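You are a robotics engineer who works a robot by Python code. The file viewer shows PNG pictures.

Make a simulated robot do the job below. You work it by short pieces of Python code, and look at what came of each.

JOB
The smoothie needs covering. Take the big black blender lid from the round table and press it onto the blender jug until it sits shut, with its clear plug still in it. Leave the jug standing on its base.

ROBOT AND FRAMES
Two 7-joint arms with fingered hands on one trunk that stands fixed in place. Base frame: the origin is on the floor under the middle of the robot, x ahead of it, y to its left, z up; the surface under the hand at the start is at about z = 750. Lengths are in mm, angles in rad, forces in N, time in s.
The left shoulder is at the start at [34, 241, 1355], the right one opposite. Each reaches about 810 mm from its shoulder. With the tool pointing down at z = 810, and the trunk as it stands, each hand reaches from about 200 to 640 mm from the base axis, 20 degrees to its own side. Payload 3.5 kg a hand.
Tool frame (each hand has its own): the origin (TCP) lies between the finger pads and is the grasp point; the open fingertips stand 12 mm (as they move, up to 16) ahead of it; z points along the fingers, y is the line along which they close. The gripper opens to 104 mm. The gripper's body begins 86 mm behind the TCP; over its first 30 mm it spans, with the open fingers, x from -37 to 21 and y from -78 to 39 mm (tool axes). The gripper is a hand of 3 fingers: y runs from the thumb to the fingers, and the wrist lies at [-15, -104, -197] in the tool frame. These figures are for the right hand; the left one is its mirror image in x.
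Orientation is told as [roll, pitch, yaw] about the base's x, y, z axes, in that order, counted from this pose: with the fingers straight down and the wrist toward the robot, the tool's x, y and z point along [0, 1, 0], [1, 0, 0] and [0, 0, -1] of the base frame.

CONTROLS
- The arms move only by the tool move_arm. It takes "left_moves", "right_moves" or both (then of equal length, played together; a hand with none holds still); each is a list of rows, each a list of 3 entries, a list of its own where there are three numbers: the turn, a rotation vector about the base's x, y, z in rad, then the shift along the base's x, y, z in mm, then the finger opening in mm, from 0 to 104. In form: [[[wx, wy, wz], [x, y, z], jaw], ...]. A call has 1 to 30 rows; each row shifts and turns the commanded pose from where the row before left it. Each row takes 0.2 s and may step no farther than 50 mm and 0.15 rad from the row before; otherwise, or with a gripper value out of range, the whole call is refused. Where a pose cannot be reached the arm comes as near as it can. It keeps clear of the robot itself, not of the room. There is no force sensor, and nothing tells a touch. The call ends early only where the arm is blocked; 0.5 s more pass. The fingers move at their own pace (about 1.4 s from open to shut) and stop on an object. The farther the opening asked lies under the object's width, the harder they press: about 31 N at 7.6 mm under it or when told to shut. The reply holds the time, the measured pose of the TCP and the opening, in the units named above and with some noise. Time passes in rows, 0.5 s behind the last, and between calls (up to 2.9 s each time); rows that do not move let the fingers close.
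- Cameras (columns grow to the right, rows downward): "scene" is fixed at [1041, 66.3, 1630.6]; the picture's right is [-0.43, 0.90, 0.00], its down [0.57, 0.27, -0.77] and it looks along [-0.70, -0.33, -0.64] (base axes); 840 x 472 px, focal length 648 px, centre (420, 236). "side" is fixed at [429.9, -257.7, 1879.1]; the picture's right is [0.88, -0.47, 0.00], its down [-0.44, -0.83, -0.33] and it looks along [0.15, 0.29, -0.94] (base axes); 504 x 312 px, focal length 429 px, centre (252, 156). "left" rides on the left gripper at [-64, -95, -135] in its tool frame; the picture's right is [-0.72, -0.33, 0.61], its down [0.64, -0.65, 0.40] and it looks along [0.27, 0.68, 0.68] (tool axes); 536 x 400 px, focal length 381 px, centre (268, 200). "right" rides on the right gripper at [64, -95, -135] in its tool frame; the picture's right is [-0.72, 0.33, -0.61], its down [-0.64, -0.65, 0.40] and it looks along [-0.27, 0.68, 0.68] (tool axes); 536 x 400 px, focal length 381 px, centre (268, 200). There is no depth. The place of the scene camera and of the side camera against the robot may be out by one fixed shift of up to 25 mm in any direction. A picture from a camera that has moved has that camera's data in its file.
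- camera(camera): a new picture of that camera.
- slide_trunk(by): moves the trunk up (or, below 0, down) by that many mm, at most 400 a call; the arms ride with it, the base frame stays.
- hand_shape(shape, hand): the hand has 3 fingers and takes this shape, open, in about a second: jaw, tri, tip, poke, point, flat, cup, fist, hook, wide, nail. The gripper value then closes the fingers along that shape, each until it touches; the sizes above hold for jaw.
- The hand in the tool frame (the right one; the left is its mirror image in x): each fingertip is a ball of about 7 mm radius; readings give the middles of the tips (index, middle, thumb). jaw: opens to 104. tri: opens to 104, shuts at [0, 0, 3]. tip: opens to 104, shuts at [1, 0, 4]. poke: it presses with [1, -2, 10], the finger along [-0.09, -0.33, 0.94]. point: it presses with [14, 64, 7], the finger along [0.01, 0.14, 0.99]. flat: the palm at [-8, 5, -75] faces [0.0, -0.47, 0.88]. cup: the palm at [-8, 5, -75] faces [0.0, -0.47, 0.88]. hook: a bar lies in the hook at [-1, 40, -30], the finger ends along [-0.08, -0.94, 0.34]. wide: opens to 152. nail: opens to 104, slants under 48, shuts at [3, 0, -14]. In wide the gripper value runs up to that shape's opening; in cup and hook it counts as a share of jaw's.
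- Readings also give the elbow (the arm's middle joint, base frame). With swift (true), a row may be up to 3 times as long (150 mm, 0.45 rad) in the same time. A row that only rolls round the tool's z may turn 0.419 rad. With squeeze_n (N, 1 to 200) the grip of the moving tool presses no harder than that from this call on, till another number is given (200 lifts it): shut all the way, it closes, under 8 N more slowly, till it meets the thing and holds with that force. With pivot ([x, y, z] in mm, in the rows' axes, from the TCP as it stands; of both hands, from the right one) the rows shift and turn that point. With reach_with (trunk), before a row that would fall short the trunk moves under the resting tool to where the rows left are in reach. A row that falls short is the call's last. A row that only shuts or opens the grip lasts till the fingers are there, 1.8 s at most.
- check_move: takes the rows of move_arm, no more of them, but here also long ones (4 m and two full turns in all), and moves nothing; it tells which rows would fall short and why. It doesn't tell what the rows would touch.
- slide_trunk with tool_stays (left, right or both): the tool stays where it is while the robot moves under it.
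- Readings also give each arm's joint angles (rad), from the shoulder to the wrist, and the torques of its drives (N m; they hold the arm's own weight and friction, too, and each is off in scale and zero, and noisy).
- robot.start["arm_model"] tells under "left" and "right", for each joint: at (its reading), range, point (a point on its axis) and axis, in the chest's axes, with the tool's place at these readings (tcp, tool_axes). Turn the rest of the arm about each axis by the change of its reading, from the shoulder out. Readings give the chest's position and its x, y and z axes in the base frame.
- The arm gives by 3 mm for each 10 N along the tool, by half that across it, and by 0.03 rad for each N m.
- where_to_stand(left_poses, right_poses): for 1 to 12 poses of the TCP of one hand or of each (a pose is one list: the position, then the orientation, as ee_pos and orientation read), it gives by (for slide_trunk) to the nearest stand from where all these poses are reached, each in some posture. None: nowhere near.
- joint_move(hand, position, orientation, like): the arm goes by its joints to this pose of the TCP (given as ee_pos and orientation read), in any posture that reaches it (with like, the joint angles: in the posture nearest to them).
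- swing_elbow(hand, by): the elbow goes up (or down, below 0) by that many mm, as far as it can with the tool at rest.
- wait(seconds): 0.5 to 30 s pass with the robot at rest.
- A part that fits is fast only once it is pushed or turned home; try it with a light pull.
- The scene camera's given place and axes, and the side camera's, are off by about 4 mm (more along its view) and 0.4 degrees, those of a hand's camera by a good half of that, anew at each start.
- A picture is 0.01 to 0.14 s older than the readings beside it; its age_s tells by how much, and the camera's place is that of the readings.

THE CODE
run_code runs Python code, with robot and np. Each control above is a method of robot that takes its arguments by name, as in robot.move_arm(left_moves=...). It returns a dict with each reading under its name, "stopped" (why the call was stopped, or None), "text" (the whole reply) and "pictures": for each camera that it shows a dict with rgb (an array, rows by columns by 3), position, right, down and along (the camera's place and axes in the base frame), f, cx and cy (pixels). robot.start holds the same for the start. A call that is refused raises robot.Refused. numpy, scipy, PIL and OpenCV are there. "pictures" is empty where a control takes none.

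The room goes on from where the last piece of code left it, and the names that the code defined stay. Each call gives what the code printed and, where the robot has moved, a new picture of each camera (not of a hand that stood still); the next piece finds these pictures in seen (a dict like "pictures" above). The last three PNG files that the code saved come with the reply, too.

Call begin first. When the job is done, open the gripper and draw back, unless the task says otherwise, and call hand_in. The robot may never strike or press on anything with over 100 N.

Request:
begin()

```text
The code runs in /workdir/runs/start0.
t: 0.0
left_ee_pos: [517.9, 88.6, 1297.9]
left_orientation: [-0.001, -0.001, 0.002]
left_width: 103.6
left_shape: jaw
left_fingertips: [[-5.8, 57.9, 3.1], [10.7, 58.7, 3.5], [-0.1, -58.3, 1.8]]
left_joint angles: [1.386, 0.244, -0.77, 1.696, 0.698, -2.011, 0.885]
left_joint torques: [16.54, -0.27, 5.51, 2.46, -0.37, 0.49, 0.16]
left_elbow: [326.3, 295.6, 1307.9]
right_ee_pos: [497.7, -272.9, 1274.6]
right_orientation: [0.0, 0.001, 0.001]
right_width: 103.3
right_shape: jaw
right_fingertips: [[5.8, 57.9, 3.3], [-11.3, 58.6, 4.0], [0.0, -59.2, 1.7]]
right_joint angles: [1.314, 0.88, -0.768, 1.92, -2.087, 1.738, -2.382]
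right_joint torques: [11.24, 1.38, 6.1, 0.03, -0.36, -0.45, 0.05]
right_elbow: [240.0, -460.8, 1313.9]
trunk travel left (down, up): [-450.0, 304.0]
chest position: [14.1, -0.3, 1356.5]
chest axes: [[0.9992, 0.0004, -0.039], [-0.0004, 1.0, 0.0], [0.039, 0.0, 0.9992]]
at 0 s; pictures: scene, right, left, side
```

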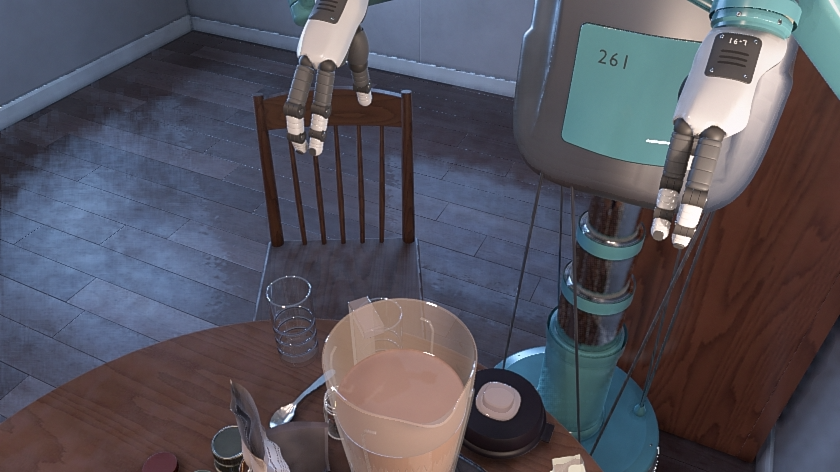

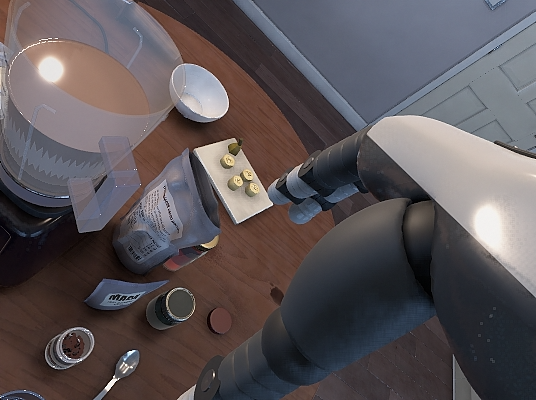

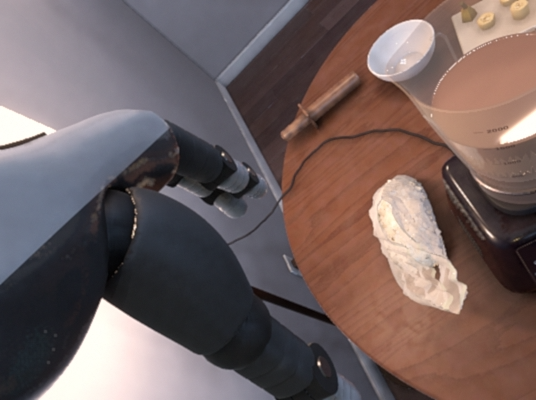

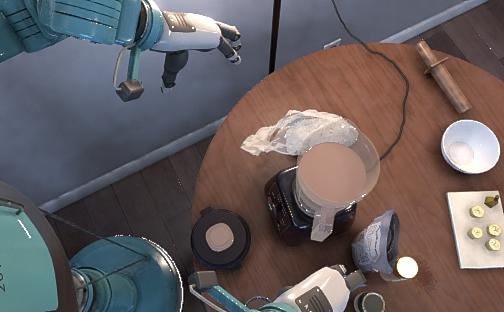

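```python
import numpy as np
from PIL import Image
S=robot.start
print(S.keys())
for k,v in S['pictures'].items():
    print(k,{kk:(vv if kk!='rgb' else vv.shape) for kk,vv in v.items()})
print(S['arm_model'])
def crop(p,box,s,name):
    im=Image.fromarray(p['rgb'].astype(np.uint8)).crop(box)
    im=im.resize((int(im.width*s),int(im.height*s)),Image.LANCZOS); im.save(name)
P=S['pictures']
crop(P['scene'],(240,260,640,472),3,'a.png')
crop(P['side'],(170,90,430,312),4,'b.png')
crop(P['right'],(0,0,268,400),2.5,'c.png')
```

```text
dict_keys(['stopped', 'text', 't', 'left_ee_pos', 'left_orientation', 'left_width', 'left_shape', 'left_fingertips', 'left_joint angles', 'left_joint torques', 'left_elbow', 'right_ee_pos', 'right_orientation', 'right_width', 'right_shape', 'right_fingertips', 'right_joint angles', 'right_joint torques', 'right_elbow', 'trunk travel left (down, up)', 'chest position', 'chest axes', 'pictures', 'arm_model'])
scene {'position': array([1041. ,   66.3, 1630.6]), 'right': array([-0.4303,  0.9027,  0.    ]), 'down': array([ 0.5738,  0.2735, -0.772 ]), 'along': array([-0.6969, -0.3322, -0.6356]), 'f': 648.4, 'cx': 420.0, 'cy': 236.0, 'age_s': 0.111, 'rgb': (472, 840, 3)}
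right {'position': array([ 401.2, -208.5, 1410.1]), 'right': array([ 0.327 , -0.7185,  0.6139]), 'down': array([-0.653 , -0.6413, -0.4029]), 'along': array([ 0.6832, -0.2691, -0.6789]), 'f': 380.8, 'cx': 268.0, 'cy': 200.0, 'age_s': 0.106, 'rgb': (400, 536, 3)}
left {'position': array([ 422.3,   24.7, 1435.5]), 'right': array([-0.3254, -0.7189, -0.6143]), 'down': array([-0.653 ,  0.6407, -0.4037]), 'along': array([ 0.6838,  0.2698, -0.678 ]), 'f': 380.8, 'cx': 268.0, 'cy': 200.0, 'age_s': 0.124, 'rgb': (400, 536, 3)}
side {'position': array([ 429.9, -257.7, 1879.1]), 'right': array([ 0.8825, -0.4703,  0.    ]), 'down': array([-0.4445, -0.834 , -0.3271]), 'along': array([ 0.1538,  0.2886, -0.945 ]), 'f': 428.6, 'cx': 252.0, 'cy': 156.0, 'age_s': 0.115, 'rgb': (312, 504, 3)}
{'left': {'at': [1.38597, 0.2447, -0.76969, 1.69663, 0.69796, -2.0101, 0.88488], 'range': [[-1.15192, 2.96706], [-0.40143, 2.56563], [-2.56563, 2.56563], [0.03491, 2.51327], [-2.86234, 2.86234], [-2.00713, 2.00713], [-3.00197, 3.00197]], 'point': [[20.0, 173.5, 0.0], [20.0, 240.5, 0.0], [106.3, 262.4, -16.1], [316.2, 294.2, -34.4], [360.1, 236.3, 24.6], [393.3, 103.7, 155.6], [428.1, 103.8, 113.0]], 'axis': [[0.0, -1.0, 0.0], [0.1837, 0.0, 0.983], [-0.9537, -0.2423, 0.1782], [0.0432, -0.6968, -0.716], [-0.1756, 0.7002, -0.692], [-0.599, -0.6338, -0.4893], [-0.6324, -0.0004, 0.7746]], 'slides': [False, False, False, False, False, False, False], 'tcp': [505.4, 88.7, -37.4], 'tool_axes': [[-0.0006, 1.0, 0.0], [0.9992, 0.0006, 0.0389], [0.0389, 0.0, -0.9992]]}, 'right': {'at': [1.31388, 0.88034, -0.76742, 1.91899, -2.08724, 1.73852, -2.38255], 'range': [[-1.15192, 2.96706], [-0.40143, 2.56563], [-2.56563, 2.56563], [0.03491, 2.51327], [-2.86234, 2.86234], [-2.00713, 2.00713], [-3.00197, 3.00197]], 'point':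 [[20.0, -173.5, 0.0], [20.0, -240.5, 0.0], [75.7, -310.3, -14.6], [225.9, -460.4, -32.7], [289.3, -416.4, 20.2], [374.2, -287.9, 130.3], [409.0, -287.9, 87.7]], 'axis': [[0.0, -1.0, 0.0], [-0.254, 0.0, -0.9672], [0.6159, -0.771, -0.1618], [-0.3603, -0.4583, 0.8125], [0.4483, 0.6787, 0.5816], [-0.5334, 0.7253, -0.4352], [0.6324, 0.0003, -0.7747]], 'slides': [False, False, False, False, False, False, False], 'tcp': [486.2, -272.7, -62.7], 'tool_axes': [[-0.0004, 1.0, 0.0], [0.9992, 0.0004, 0.0388], [0.0388, 0.0, -0.9992]]}}
at 0 s; pictures: a.png, b.png, c.png
```

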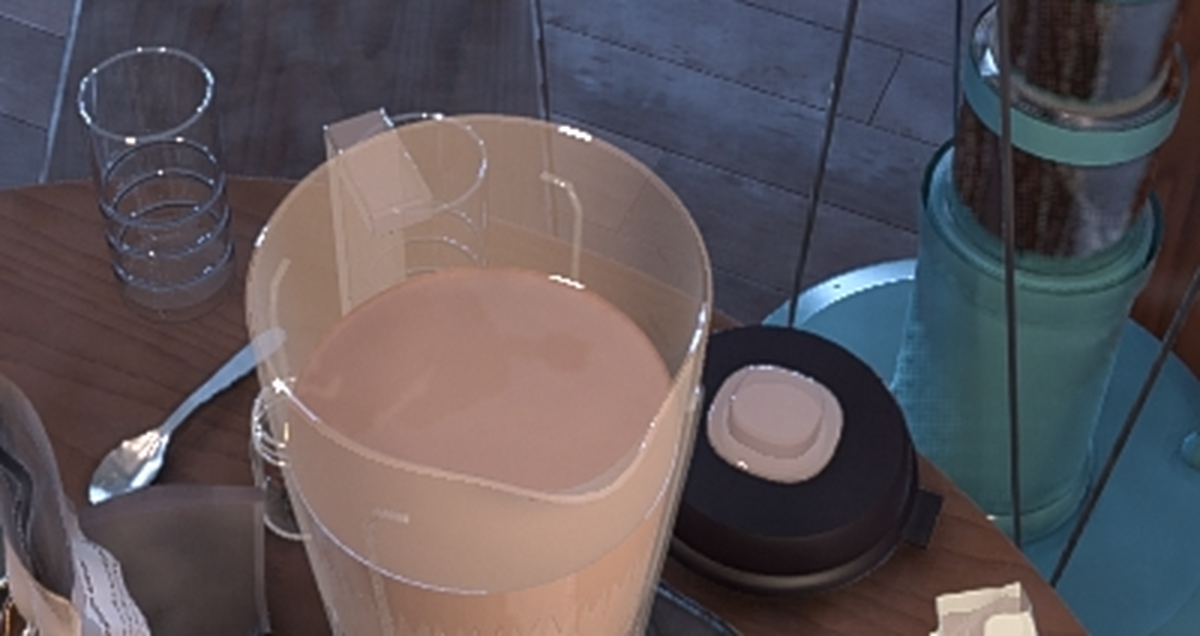

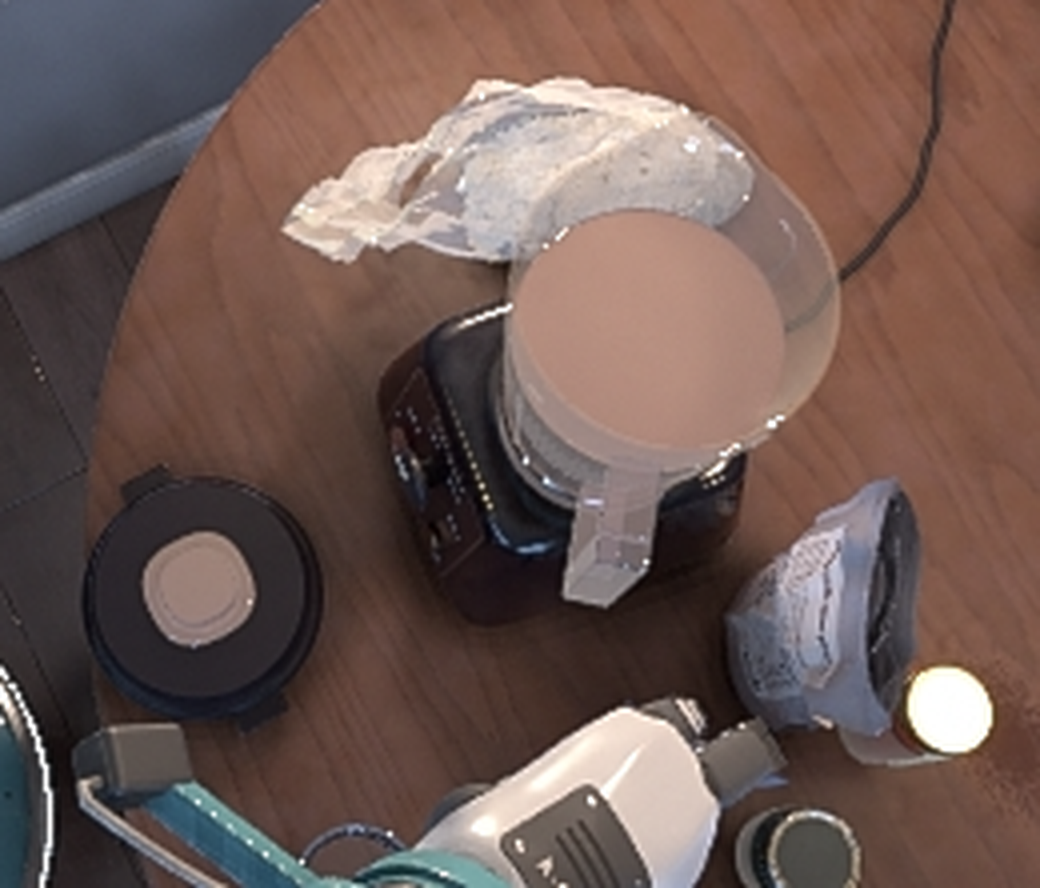

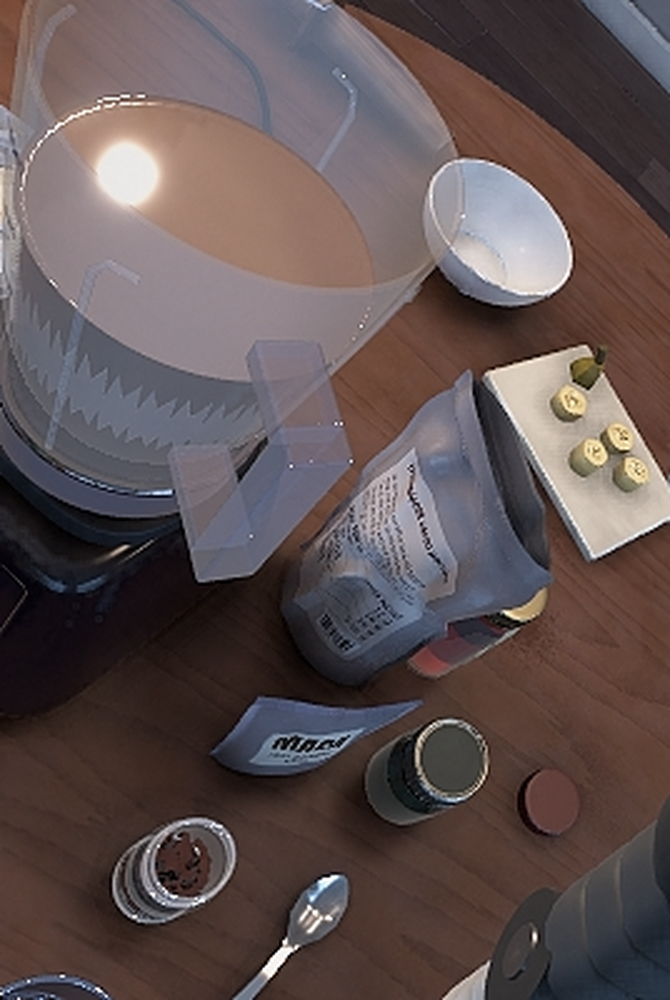

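```python
def ray(p,u,v):
    d=p['along']+p['right']*(u-p['cx'])/p['f']+p['down']*(v-p['cy'])/p['f']
    return np.array(p['position'],float),d/np.linalg.norm(d)
def tri(*obs):
    A=np.zeros((3,3));b=np.zeros(3);rs=[]
    for p,u,v in obs:
        o,d=ray(p,u,v);M=np.eye(3)-np.outer(d,d);A+=M;b+=M@o;rs.append((o,M))
    x=np.linalg.solve(A,b)
    return x,[round(float(np.linalg.norm(M@(x-o))),1) for o,M in rs]
def onz(p,u,v,z):
    o,d=ray(p,u,v);return o+d*(z-o[2])/d[2]
def proj(p,X):
    r=np.asarray(X,float)-p['position'];z=r@p['along']
    return np.stack([p['cx']+p['f']*(r@p['right'])/z,p['cy']+p['f']*(r@p['down'])/z],-1)
np.set_printoptions(precision=1,suppress=True)
sc,sd,rr,ll=P['scene'],P['side'],P['right'],P['left']
print('plug',tri((sc,240+776/3,260+410/3),(sd,170+200/4,90+588/4)))
print('tab',tri((sc,240+930/3,260+520/3),(sd,170+143/4,90+478/4)))
print('smoothie',tri((sc,240+484/3,260+385/3),(sd,170+648/4,90+332/4),(rr,197/2.5,235/2.5)))
print('handle top',tri((sc,240+355/3,260+120/3),(sd,170+587/4,90+603/4)))
for u,v in [(85,600),(322,590),(200,475),(205,722)]:
    print(onz(sd,170+u/4,90+v/4,760))
print('jar',tri((sd,170+800/4,90+857/4),(rr,450/2.5,760/2.5),(sc,229,440)))
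print('spoon',tri((rr,322/2.5,905/2.5),(sc,240+125/3,260+465/3)))
```

```text
plug (array([435.6, -84.5, 808.5]), [3.7, 3.7])
tab (array([435.3,   3.1, 767.8]), [4.7, 4.7])
smoothie (array([ 673.1, -118.9, 1086.2]), [10.6, 5.6, 13.6])
handle top (array([ 587.7, -222.2, 1095.5]), [6.2, 6.2])
[365.1 -45.  760. ]
[ 503.4 -111.4  760. ]
[467.6  -6.6 760. ]
[ 399.3 -149.8  760. ]
jar (array([ 677.3, -392.7,  818.8]), [6.4, 7.5, 13.7])
spoon (array([ 578.9, -387.6,  755.1]), [9.0, 9.0])
at 0 s; pictures: none, as the robot has not moved
```

```python
from scipy.spatial.transform import Rotation as Rot
import cv2
R0=np.array([[0,1,0],[1,0,0],[0,0,-1.]]).T
def RofO(o): return Rot.from_euler('xyz',o).as_matrix()@R0
def OofR(R): return Rot.from_matrix(R@R0.T).as_euler('xyz')
last=dict(S)
def upd(r):
    global last
    last=r
    if r['stopped']: print('STOPPED',r['stopped'])
    return r
def pose(h): return np.array(last[h+'_ee_pos'],float),RofO(last[h+'_orientation'])
jaw={'left':104,'right':104}
def rows_to(h,p,o,step=40,rstep=0.12,j=None,frm=None):
    p0,Ra=pose(h) if frm is None else frm
    Rb=RofO(o) if np.shape(o)==(3,) else o
    w=Rot.from_matrix(Rb@Ra.T).as_rotvec();d=np.array(p,float)-p0
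    n=int(max(1,np.ceil(np.linalg.norm(d)/step),np.ceil(np.linalg.norm(w)/rstep)))
    return [[(w/n).tolist(),(d/n).tolist(),float(jaw[h] if j is None else j)] for _ in range(n)]
def show(h):
    print(h,'pos',np.round(last[h+'_ee_pos'],1).tolist(),'ori',np.round(last[h+'_orientation'],3).tolist(),'w',last[h+'_width'],'q',last[h+'_joint angles'],'tau',last[h+'_joint torques'],'elb',last[h+'_elbow'])
def go(h,p,o,step=40,rstep=0.12,j=None,**kw):
    rows=rows_to(h,p,o,step,rstep,j)
    if j is not None: jaw[h]=j
    for i in range(0,len(rows),30):
        r=upd(robot.move_arm(**{h+'_moves':rows[i:i+30]},**kw))
        if r['stopped']: break
    show(h);return r
def chk(h,p,o,frm=None):
    r=robot.check_move(**{h+'_moves':rows_to(h,p,o,frm=frm)})
    print(r['text'])
def campose(h,p,o):
    R=RofO(o) if np.shape(o)==(3,) else o
    s=1 if h=='right' else -1
    return dict(position=np.array(p)+R@np.array([64*s,-95,-135]),right=R@np.array([-.7185,.327*s,-.6139*s]),down=R@np.array([-.6413*s,-.653,.4029]),along=R@np.array([-.2691*s,.6832,.6789]),f=380.8,cx=268,cy=200)
for p,o in [((350,-200,1000),(0,0.3,0.5)),((380,-180,1000),(0,0.4,0.3)),((380,-160,950),(0,0.4,0.3))]:
    c=campose('right',p,o);print(c['position'],proj(c,[435,-80,790]));chk('right',p,o)
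for p,o in [((400,100,1000),(0,0.3,-1.0)),((400,80,950),(0,0.2,-1.2))]:
    c=campose('left',p,o);print(c['position'],proj(c,[435,-80,790]));chk('left',p,o)
```

```text
[ 274.7 -168.2 1157. ] [181.3 136.5]
every row is in reach
right fingertips at the last pose, as now bent (base frame): [[395.0, -168.0, 980.0], [404.0, -183.0, 979.0], [300.0, -227.0, 1015.0]]
[ 327.7 -129.2 1161.3] [154.2 143.2]
every row is in reach
right fingertips at the last pose, as now bent (base frame): [[428.0, -159.0, 975.0], [434.0, -175.0, 973.0], [327.0, -196.0, 1021.0]]
[ 327.7 -109.2 1111.3] [177.4 148.6]
every row is in reach
right fingertips at the last pose, as now bent (base frame): [[428.0, -139.0, 924.0], [433.0, -155.0, 923.0], [327.0, -176.0, 970.0]]
[ 318.7  108.2 1157. ] [335.9 110.8]
every row is in reach
left fingertips at the last pose, as now bent (base frame): [[424.0, 51.0, 981.0], [439.0, 60.0, 980.0], [369.0, 148.0, 1016.0]]
[ 316.3  118.6 1101.2] [306.2 143.2]
every row is in reach
left fingertips at the last pose, as now bent (base frame): [[415.0, 25.0, 937.0], [431.0, 31.0, 935.0], [379.0, 134.0, 961.0]]
at 0 s; pictures: scene, side
```

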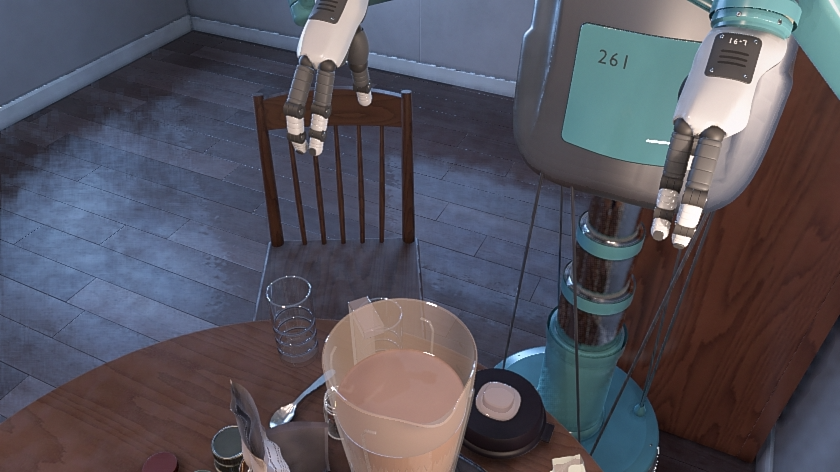

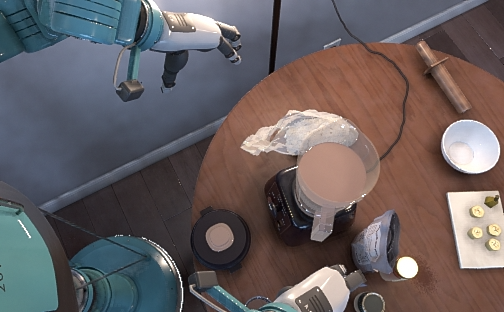

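```python
J=np.array([675,-115,1160.])
for h,p,o in [('right',(500,-270,1300),(0,0,0.45)),('left',(530,90,1300),(0,0,-0.5))]:
    c=campose(h,p,o);print(c['position'],proj(c,J));chk(h,p,o)
go('right',(500,-270,1300),(0,0,0.45))
go('left',(530,90,1300),(0,0,-0.5))
```

```text
[ 386.6 -253.7 1435. ] [208.1 108.1]
every row is in reach
right fingertips at the last pose, as now bent (base frame): [[549.0, -239.0, 1297.0], [558.0, -254.0, 1296.0], [447.0, -296.0, 1298.0]]
[ 415.9   79.4 1435. ] [362.3  75.8]
every row is in reach
left fingertips at the last pose, as now bent (base frame): [[578.0, 57.0, 1298.0], [587.0, 72.0, 1297.0], [478.0, 119.0, 1299.0]]
right pos [500.1, -270.5, 1299.2] ori [-0.001, -0.004, 0.449] w 103.3 q [1.346, 0.888, -0.7, 1.765, -1.829, 1.625, -2.885] tau [11.72, 0.73, 5.4, 0.28, 0.03, -0.48, 0.05] elb [234.6, -462.8, 1323.6]
left pos [530.3, 89.7, 1301.3] ori [0.004, -0.002, -0.499] w 103.6 q [1.412, 0.367, -0.775, 1.611, 1.012, -1.721, 0.435] tau [16.5, -0.36, 5.87, 2.63, -0.06, 0.64, 0.09] elb [322.4, 331.4, 1319.3]
at 3 s; pictures: scene, right, left, side
```

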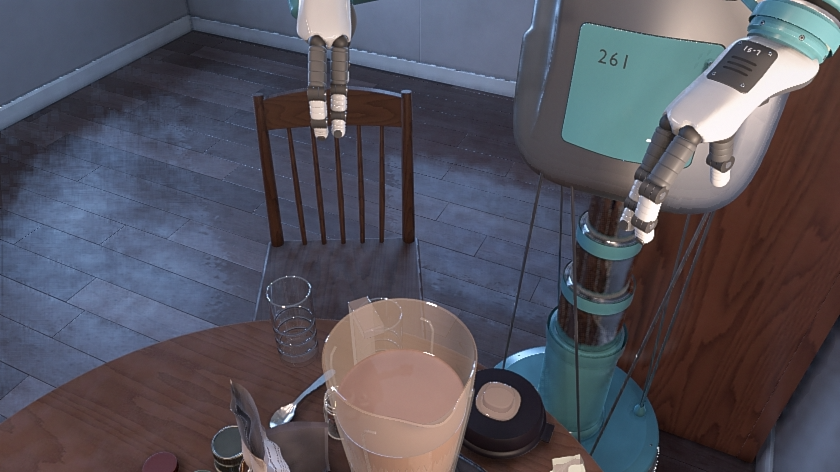

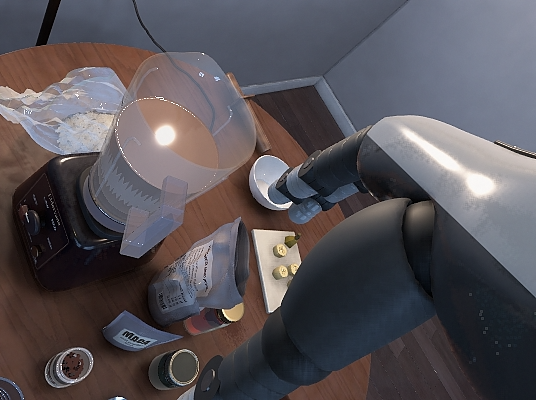

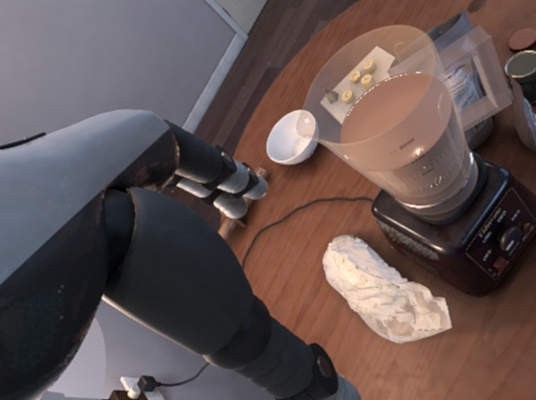

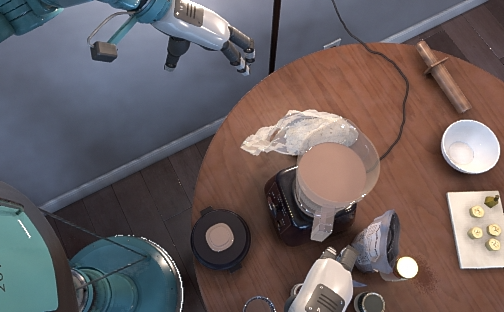

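```python
V1=dict(seen)
from PIL import ImageDraw
def gcrop(p,box,s,name,pts=None,g=20,gamma=1.0,grid=True):
    a=(255*(p['rgb']/255.)**gamma).astype(np.uint8)
    im=Image.fromarray(a).crop(box)
    im=im.resize((int(im.width*s),int(im.height*s)),Image.BICUBIC)
    d=ImageDraw.Draw(im)
    if grid:
        for u in range((box[0]//g+1)*g,box[2],g):
            x=(u-box[0])*s; d.line([x,0,x,8],fill=(255,255,0)); d.text((x+2,8),str(u),fill=(255,255,0))
            for v in range((box[1]//g+1)*g,box[3],g):
                y=(v-box[1])*s; d.ellipse([x-1,y-1,x+1,y+1],fill=(0,255,255))
        for v in range((box[1]//g+1)*g,box[3],g):
            y=(v-box[1])*s; d.line([0,y,8,y],fill=(255,255,0)); d.text((10,y-5),str(v),fill=(255,255,0))
    if pts is not None:
        cols=[(255,0,0),(0,255,0),(80,80,255),(255,0,255),(255,255,0),(0,255,255)]
        for i,Q in enumerate(pts):
            for u,v in proj(p,np.atleast_2d(Q)):
                x=(u-box[0])*s;y=(v-box[1])*s;d.ellipse([x-1.2,y-1.2,x+1.2,y+1.2],fill=cols[i%6])
    im.save(name)
gcrop(V1['right'],(80,30,280,270),5,'a.png')
gcrop(V1['left'],(290,10,530,230),5,'b.png')
gcrop(V1['scene'],(310,280,490,460),6,'c.png')
```

```text
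at 3 s; pictures: a.png, b.png, c.png
```

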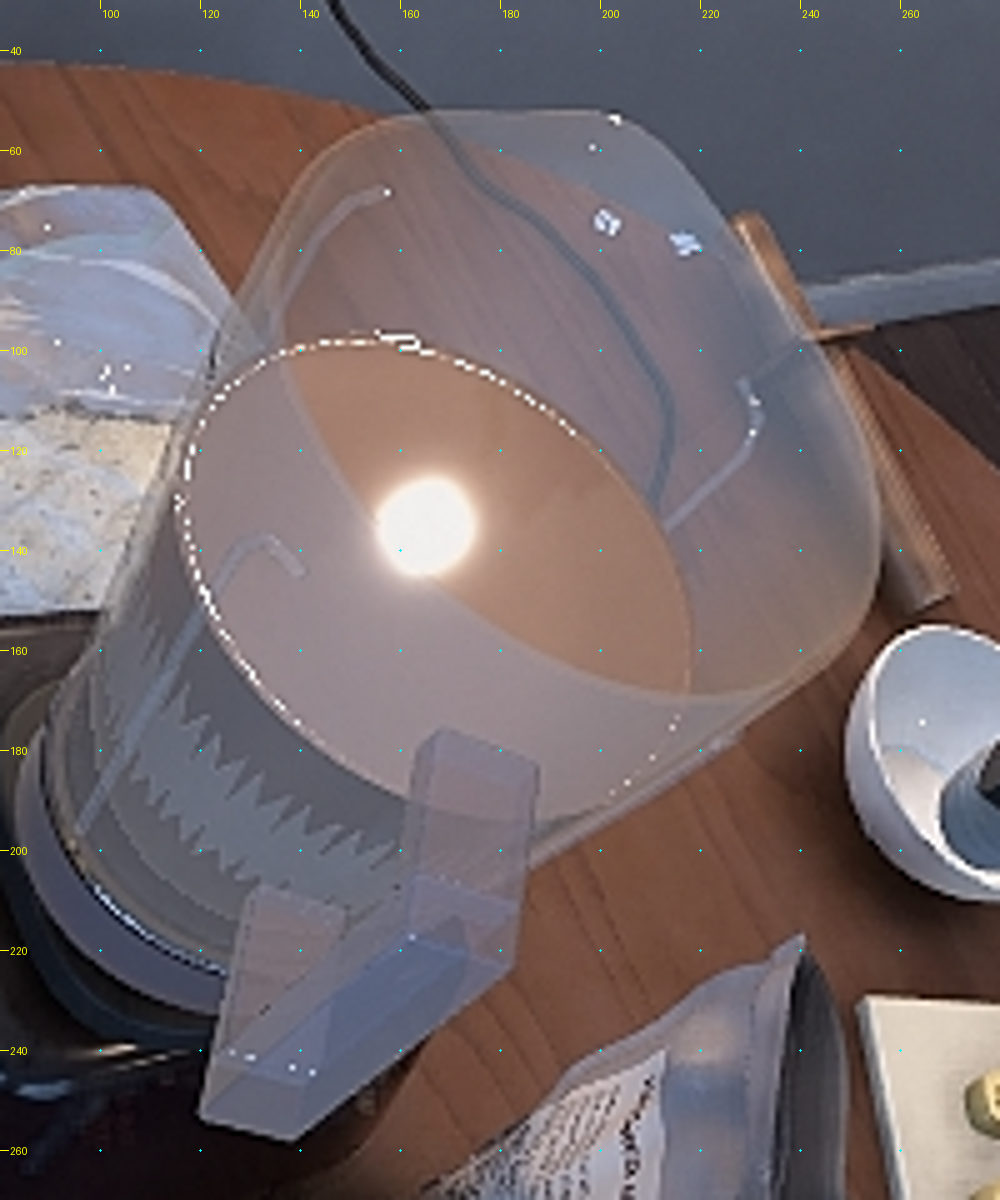

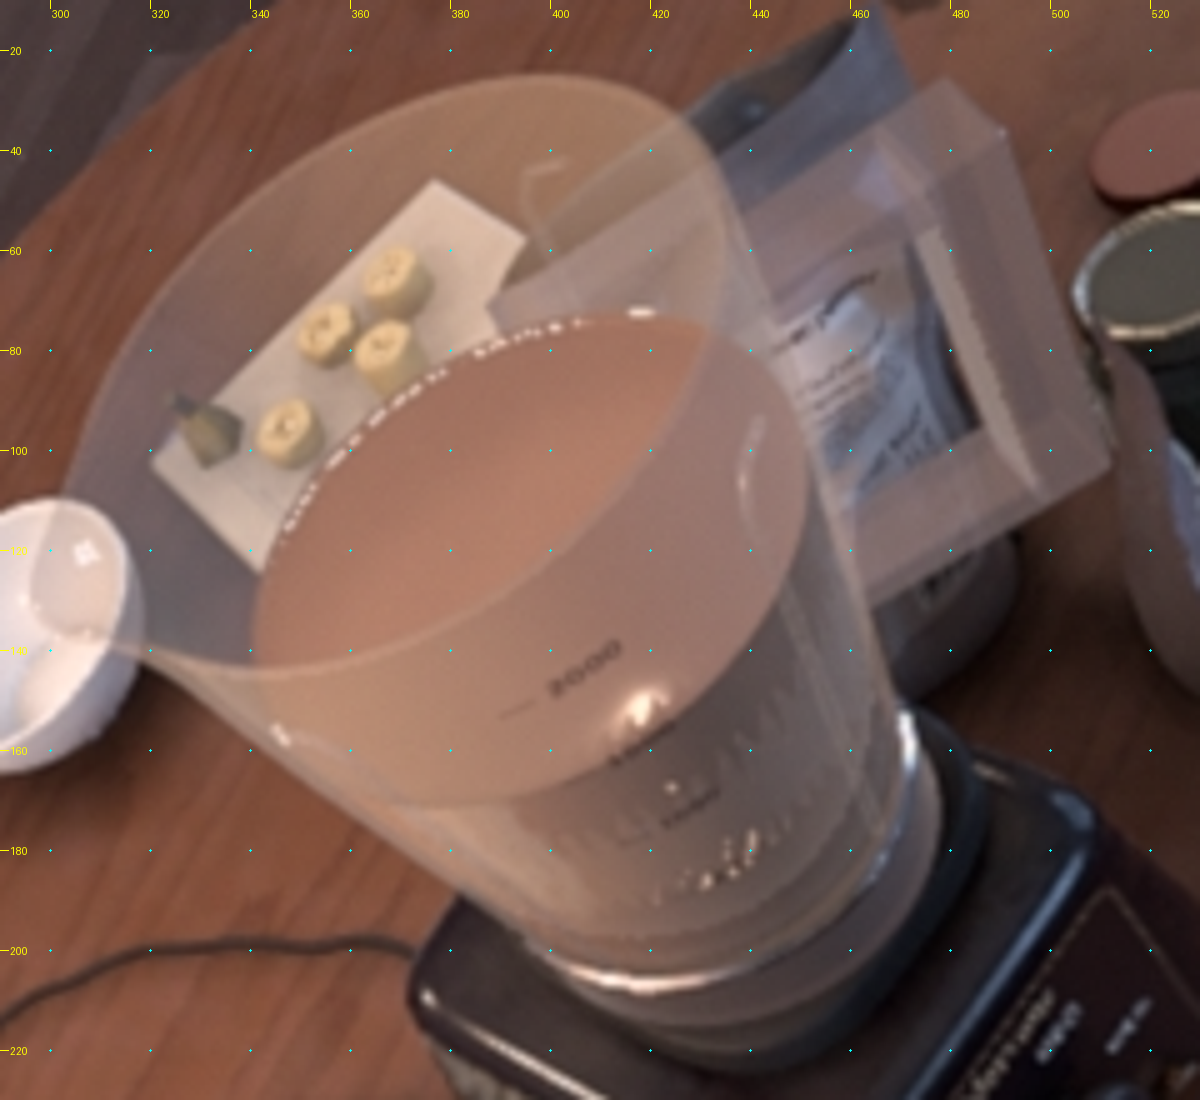

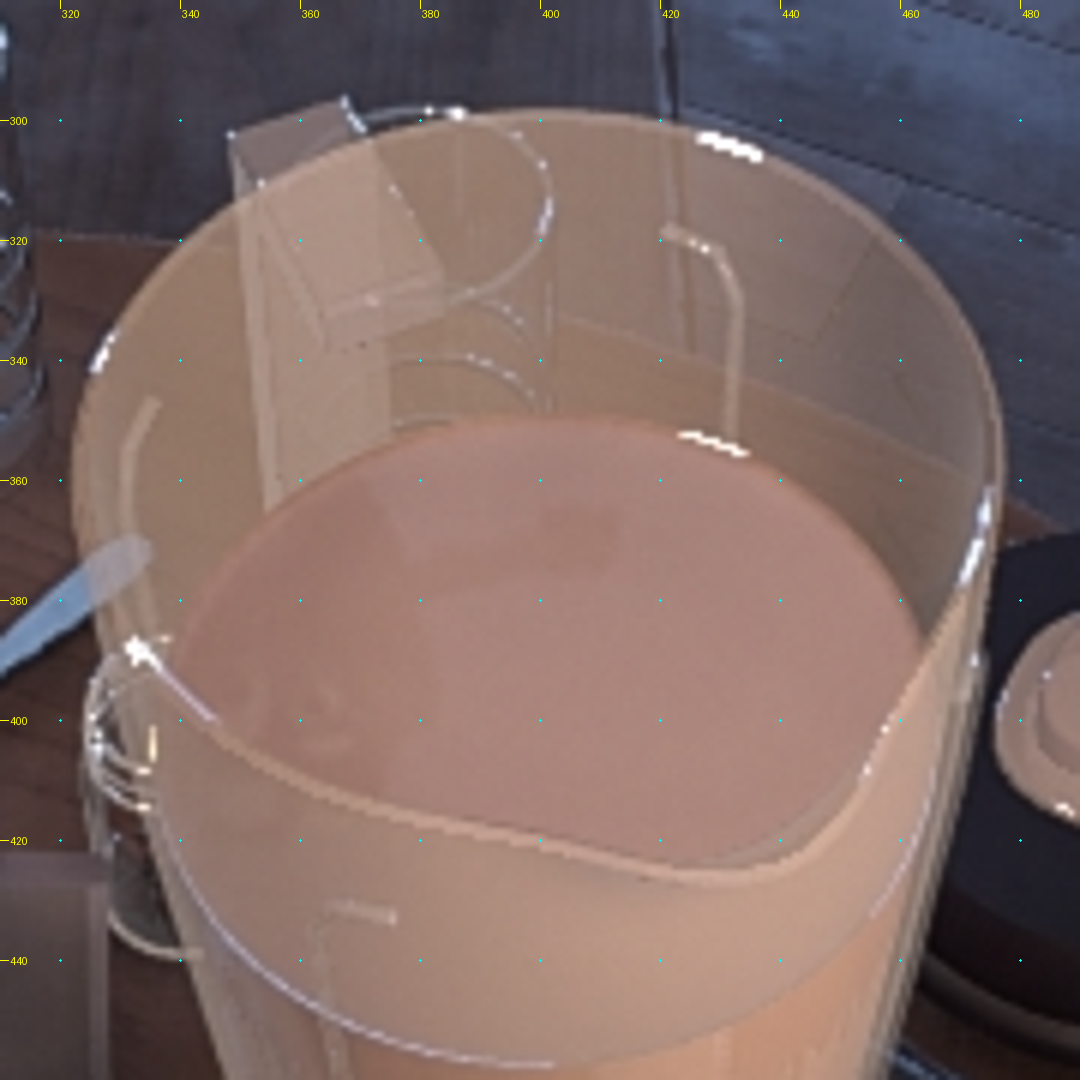

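```python
from scipy.optimize import least_squares
def cv(box,s,pts): return [(box[0]+x/s,box[1]+y/s) for x,y in pts]
rimR=cv((80,30),5,[(272,300),(280,370),(310,435),(360,505),(440,590),(520,645),(600,685),(690,705),(780,692),(850,645),(880,560),(872,470),(835,380),(290,205),(340,145),(790,310)])
rimL=cv((290,10),5,[(100,385),(150,300),(230,205),(340,125),(440,85),(540,74),(630,85),(700,135),(728,210),(725,290),(690,390),(630,480),(550,565),(450,635),(350,670)])
rimS=cv((310,280),6,[(72,480),(90,370),(150,280),(240,200),(350,142),(450,117),(560,108),(680,122),(800,165),(900,235),(970,325),(1003,430),(995,520),(85,570),(130,660),(215,740)])
def fitcirc(obs,x0,free_shift=()):
    def res(x):
        out=[]
        for i,(p,pts) in enumerate(obs):
            for u,v in pts:
                q=onz(p,u,v,x[2]);out.append(np.hypot(q[0]-x[0],q[1]-x[1])-x[3])
        return np.array(out)
    r=least_squares(res,x0,loss='soft_l1');return r.x,res(r.x)
for obs in [[(V1['right'],rimR),(V1['left'],rimL)],[(V1['right'],rimR),(V1['left'],rimL),(V1['scene'],rimS)],[(V1['right'],rimR),(V1['scene'],rimS)]]:
    x,r=fitcirc(obs,[675,-115,1160,75]);print(x,r)
```

```text
[ 676.  -110.5 1154.4   74. ] [ 0.5  1.8  1.3  0.2  0.3 -0.2  0.4  0.5 -0.2 -0.1 -1.6 -2.7 -3.9 -0.2
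 -0.5 -3.8  0.8  1.   3.1  3.5  2.2 -0.1  0.1 -0.5 -1.6 -2.  -1.8 -1.5
 -0.1  1.3  0.6]
[ 681.5 -114.7 1149.8   75.5] [  4.1   4.1   2.4  -0.1  -1.9  -3.9  -4.6  -5.6  -7.   -6.8  -7.   -6.2
  -5.1   4.9   5.5  -3.2  -0.4  -0.6   1.3   1.7   0.5  -1.4  -0.8  -0.9
  -1.4  -1.4  -0.9  -0.3   1.3   2.7   2.    8.7  10.6  10.2   9.6   8.8
   6.8   4.6   1.7  -1.9  -5.7  -9.  -11.5 -13.4   7.2   5.2   2. ]
[ 681.2 -124.3 1150.4   74.3] [ 10.3   8.7   5.4   1.1  -3.4  -7.5 -10.2 -12.9 -15.3 -14.5 -12.3  -8.3
  -3.8  13.3  15.2   0.7   1.5   2.3   1.3   1.1   1.2   0.6   0.3  -0.2
  -0.8  -1.5  -2.   -2.3  -3.    1.5   1.5   0.6]
at 3 s; pictures: none, as the robot has not moved
```

```python
go('right',(390,-240,1250),(0,0.2,0.4))
go('right',(380,-200,960),(0,0.35,0.5))
go('left',(420,130,1250),(0,0.1,-0.7))
go('left',(390,90,950),(0,0.2,-1.0))
```

```text
right pos [390.0, -240.8, 1251.4] ori [0.0, 0.201, 0.395] w 103.3 q [1.311, 0.998, -0.787, 2.157, -1.705, 1.752, -2.505] tau [8.86, 1.86, 5.71, -0.83, -0.1, -0.33, 0.06] elb [212.7, -482.1, 1320.8]
right pos [380.7, -199.5, 959.7] ori [-0.002, 0.354, 0.501] w 103.7 q [0.801, 0.846, -1.166, 1.96, -2.278, 1.292, -2.608] tau [9.01, 3.15, 5.89, 2.69, -0.14, -0.36, 0.08] elb [191.9, -449.6, 1202.3]
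left pos [421.5, 131.9, 1250.7] ori [-0.004, 0.106, -0.705] w 103.6 q [1.264, 0.632, -0.764, 2.044, 1.279, -1.751, 0.471] tau [14.4, 0.68, 5.71, 1.21, -0.09, 0.46, 0.03] elb [278.9, 403.3, 1287.4]
left pos [388.9, 87.6, 947.8] ori [-0.002, 0.195, -1.001] w 103.7 q [0.73, 0.581, -1.117, 1.85, 0.836, -1.203, 0.072] tau [11.67, 1.45, 5.38, 6.17, 0.16, 0.47, 0.06] elb [212.5, 385.3, 1156.3]
at 10 s; pictures: scene, right, left, side
```

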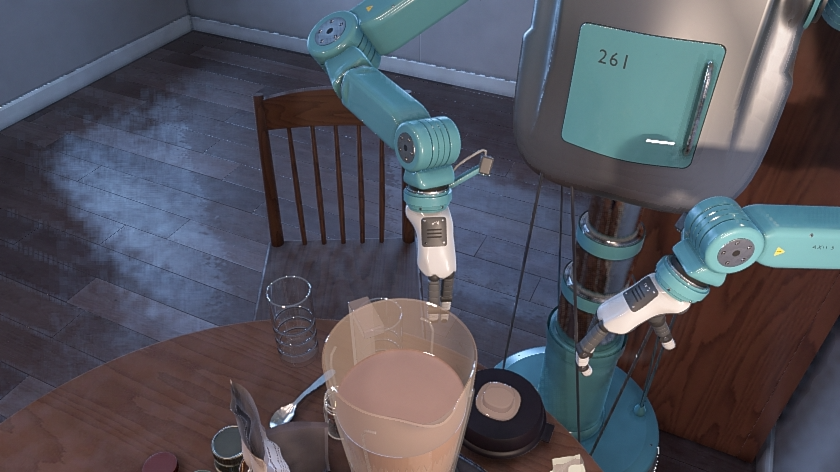

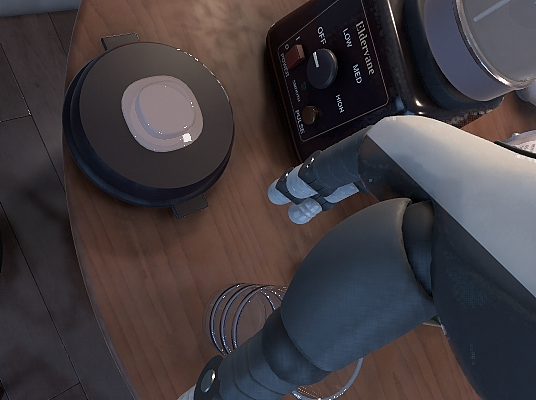

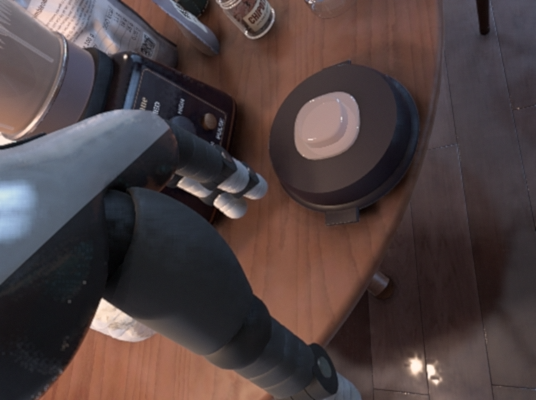

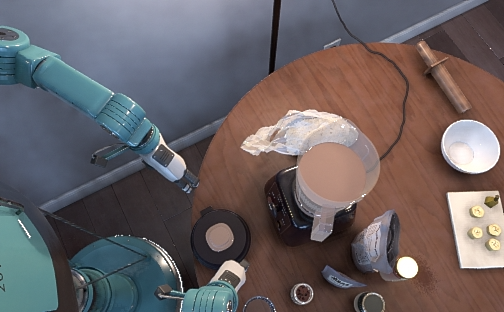

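```python
V2=dict(seen)
gcrop(V2['right'],(50,20,250,230),5,'a.png',gamma=0.6)
gcrop(V2['left'],(250,45,440,240),5,'b.png',gamma=0.6)
gcrop(V2['scene'],(450,355,570,470),8,'c.png',gamma=0.6)
```

```text
at 10 s; pictures: a.png, b.png, c.png
```

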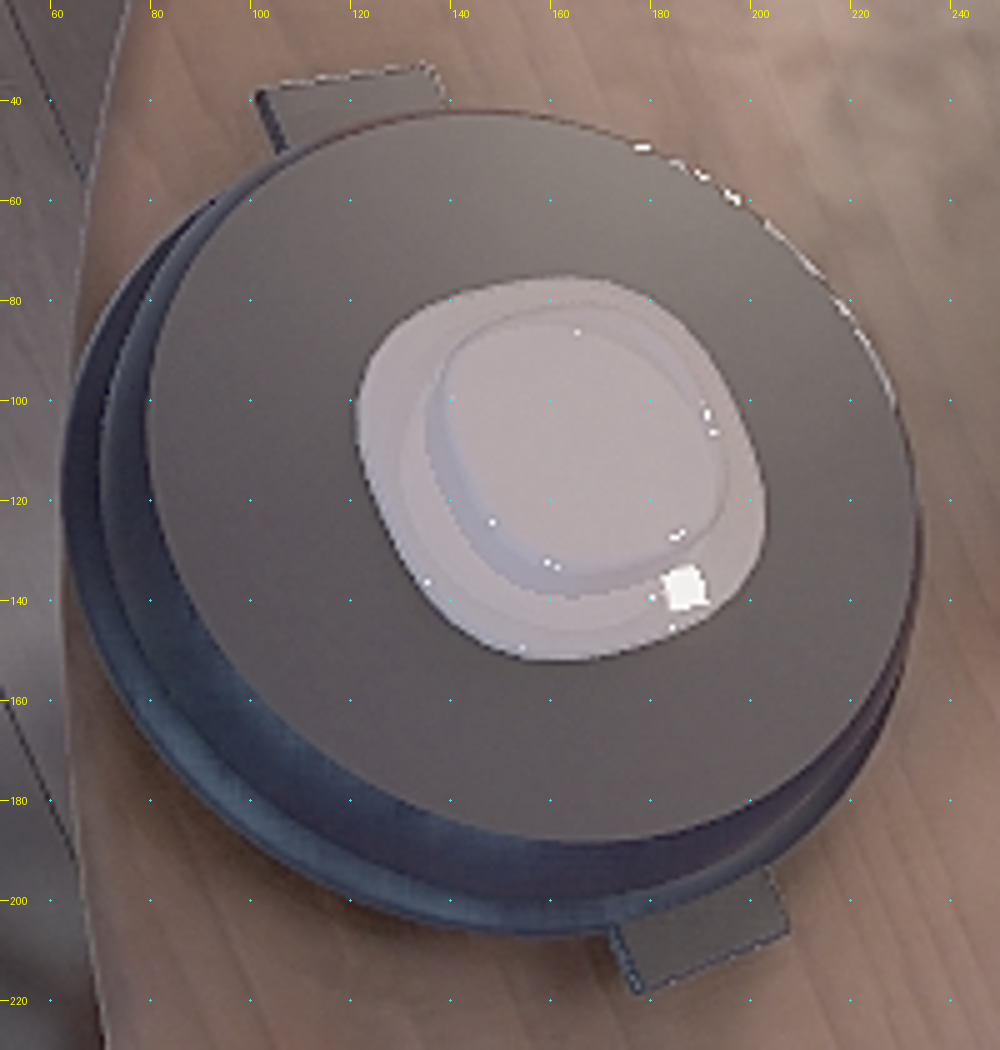

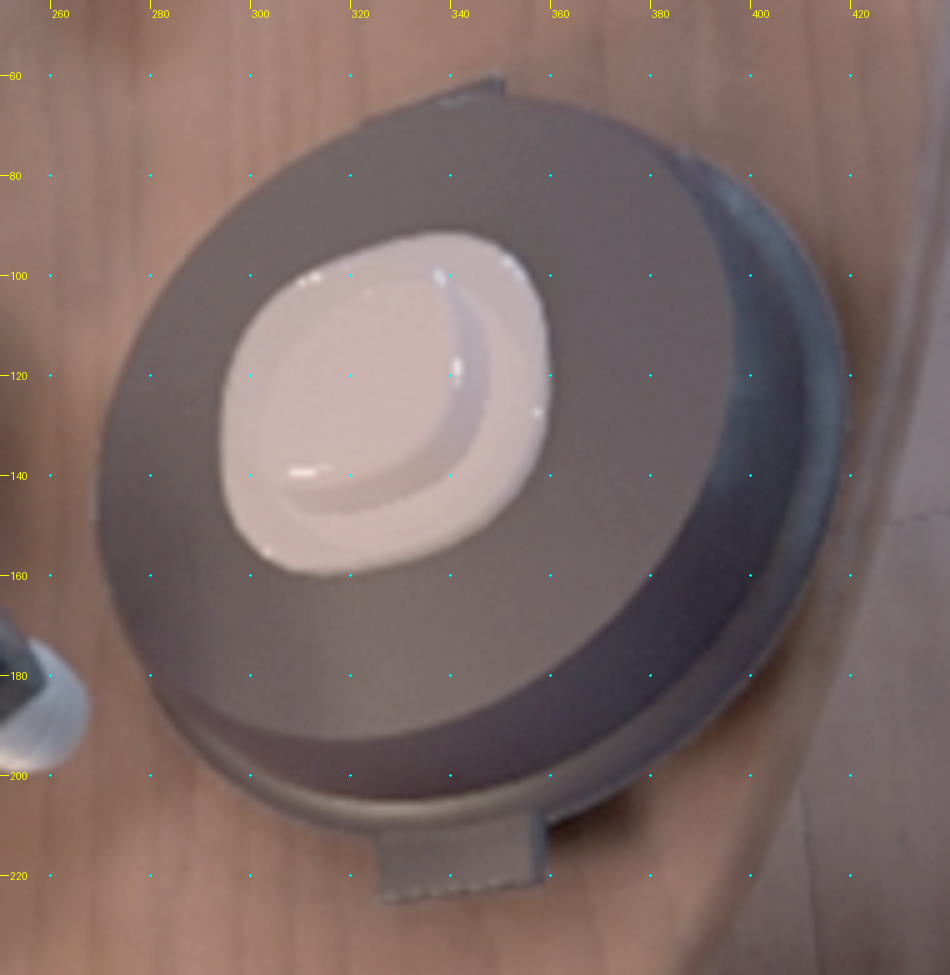

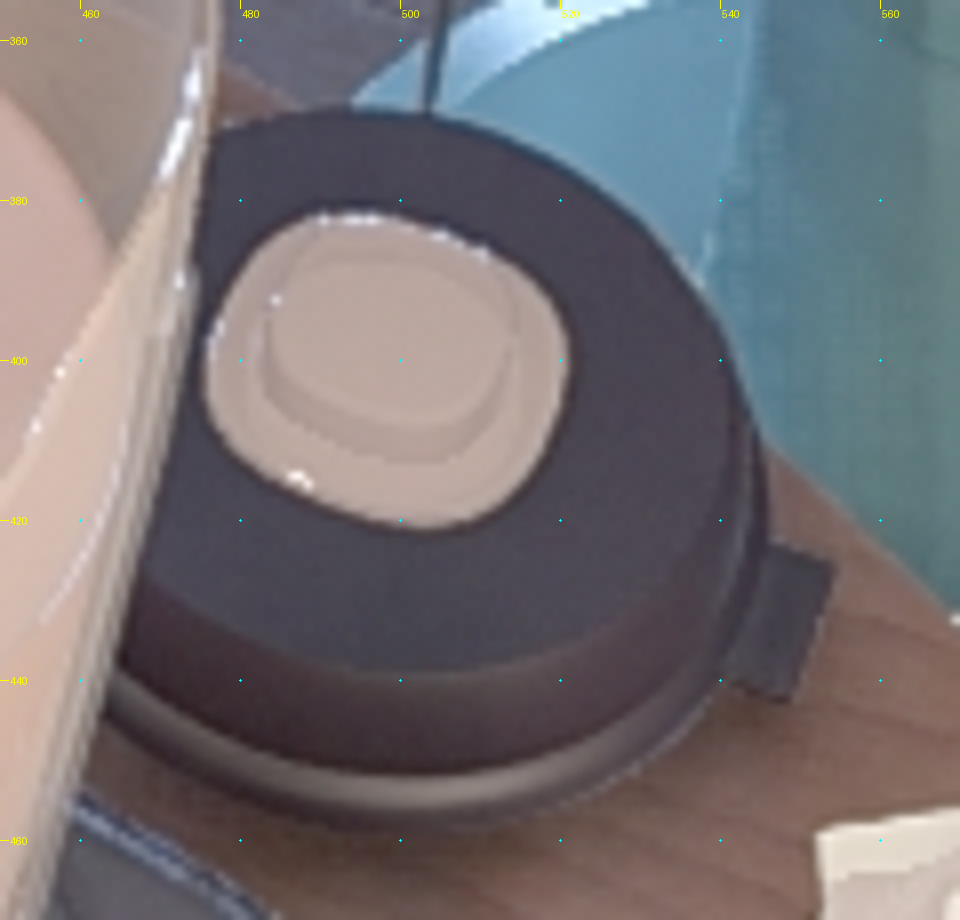

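```python
topR=cv((50,20),5,[(148,430),(160,340),(200,245),(270,175),(370,125),(480,112),(600,130),(720,190),(820,275),(890,390),(920,520),(905,640),(860,730),(780,795),(680,833),(580,842),(470,825),(360,775),(260,690),(190,590),(155,500)])
topL=cv((250,45),5,[(97,500),(110,400),(160,290),(240,200),(340,135),(560,103),(650,145),(710,220),(735,320),(722,440),(670,550),(590,640),(480,710),(350,740),(240,725),(160,675),(110,590)])
x,r=fitcirc([(V2['right'],topR),(V2['left'],topL)],[435,-80,800,65]);print('top',x,r)
flR=cv((50,20),5,[(62,500),(75,390),(120,290),(190,210),(80,620),(130,720),(220,820),(330,890),(450,928),(560,937),(820,820),(880,730)])
flL=cv((250,45),5,[(740,180),(810,270),(845,380),(840,490),(800,600),(730,700),(640,775),(570,810),(330,830),(240,790),(190,745)])
x,r=fitcirc([(V2['right'],flR),(V2['left'],flL)],[435,-80,780,75]);print('flange',x,r)
bR=cv((50,20),5,[(100,480),(110,380),(150,285),(115,580),(170,700),(260,795),(370,860),(480,895),(580,902),(700,882),(800,820)])
bL=cv((250,45),5,[(760,235),(800,330),(803,450),(765,570),(690,675),(590,750),(480,793),(380,801),(280,780),(200,730)])
x,r=fitcirc([(V2['right'],bR),(V2['left'],bL)],[435,-80,780,70]);print('dome base',x,r)
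a,b=V2['right'],V2['left']
def T(pr,pl): 
    pr=cv((50,20),5,[pr])[0];pl=cv((250,45),5,[pl])[0];return tri((a,*pr),(b,*pl))
print('tab +y corners',T((258,92),(545,880)),T((430,65),(383,900)))
print('tab -y corner',T((640,993),(502,76)))
print('knob top',T((585,440),(365,372)))
print('plug flange',T((562,468),(385,403)))
```

```text
top [428.6 -71.  794.7  66.7] [ 0.4  0.3  0.9  0.7  0.7  0.1 -0.  -0.9 -0.4 -0.5 -0.1  0.7  1.6  0.8
  0.1 -0.1  0.  -0.1 -0.3  0.   0.6 -0.6 -0.4  0.  -0.3 -0.5  0.1  0.1
 -0.4 -0.9 -0.8 -0.6 -0.5 -0.3 -0.2  0.5  0.9  0.2]
flange [427.6 -70.9 765.   78.5] [ 0.  -0.   0.1  0.7  0.9  1.   1.   0.7  0.3  0.4 -0.3 -0.4 -0.7 -2.
 -1.7 -1.2 -0.7 -0.   0.2 -0.  -0.2  0.1  0.2]
dome base [428.2 -71.4 773.8  73.5] [-0.   0.3  0.8  0.2  0.6  0.3 -0.3 -0.2 -0.1  0.8  0.4 -1.3 -1.2 -0.8
  0.1  0.7  0.3  0.  -0.5 -0.5 -0.2]
tab +y corners (array([411.6,  18.4, 767.3]), [0.4, 0.4]) (array([443.9,  18.5, 768. ]), [0.2, 0.2])
tab -y corner (array([ 412. , -160.7,  765.5]), [0.1, 0.1])
knob top (array([426.8, -70.8, 810.1]), [0.6, 0.6])
plug flange (array([427. , -70.7, 797.6]), [0.7, 0.7])
at 10 s; pictures: none, as the robot has not moved
```

```python
gcrop(V2['right'],(250,0,450,180),5,'a.png',gamma=0.6)
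gcrop(V2['left'],(90,0,400,240),4,'b.png',gamma=0.6)
gcrop(V1['right'],(0,140,150,400),5,'c.png',gamma=0.6)
```

```text
at 10 s; pictures: a.png, b.png, c.png
```

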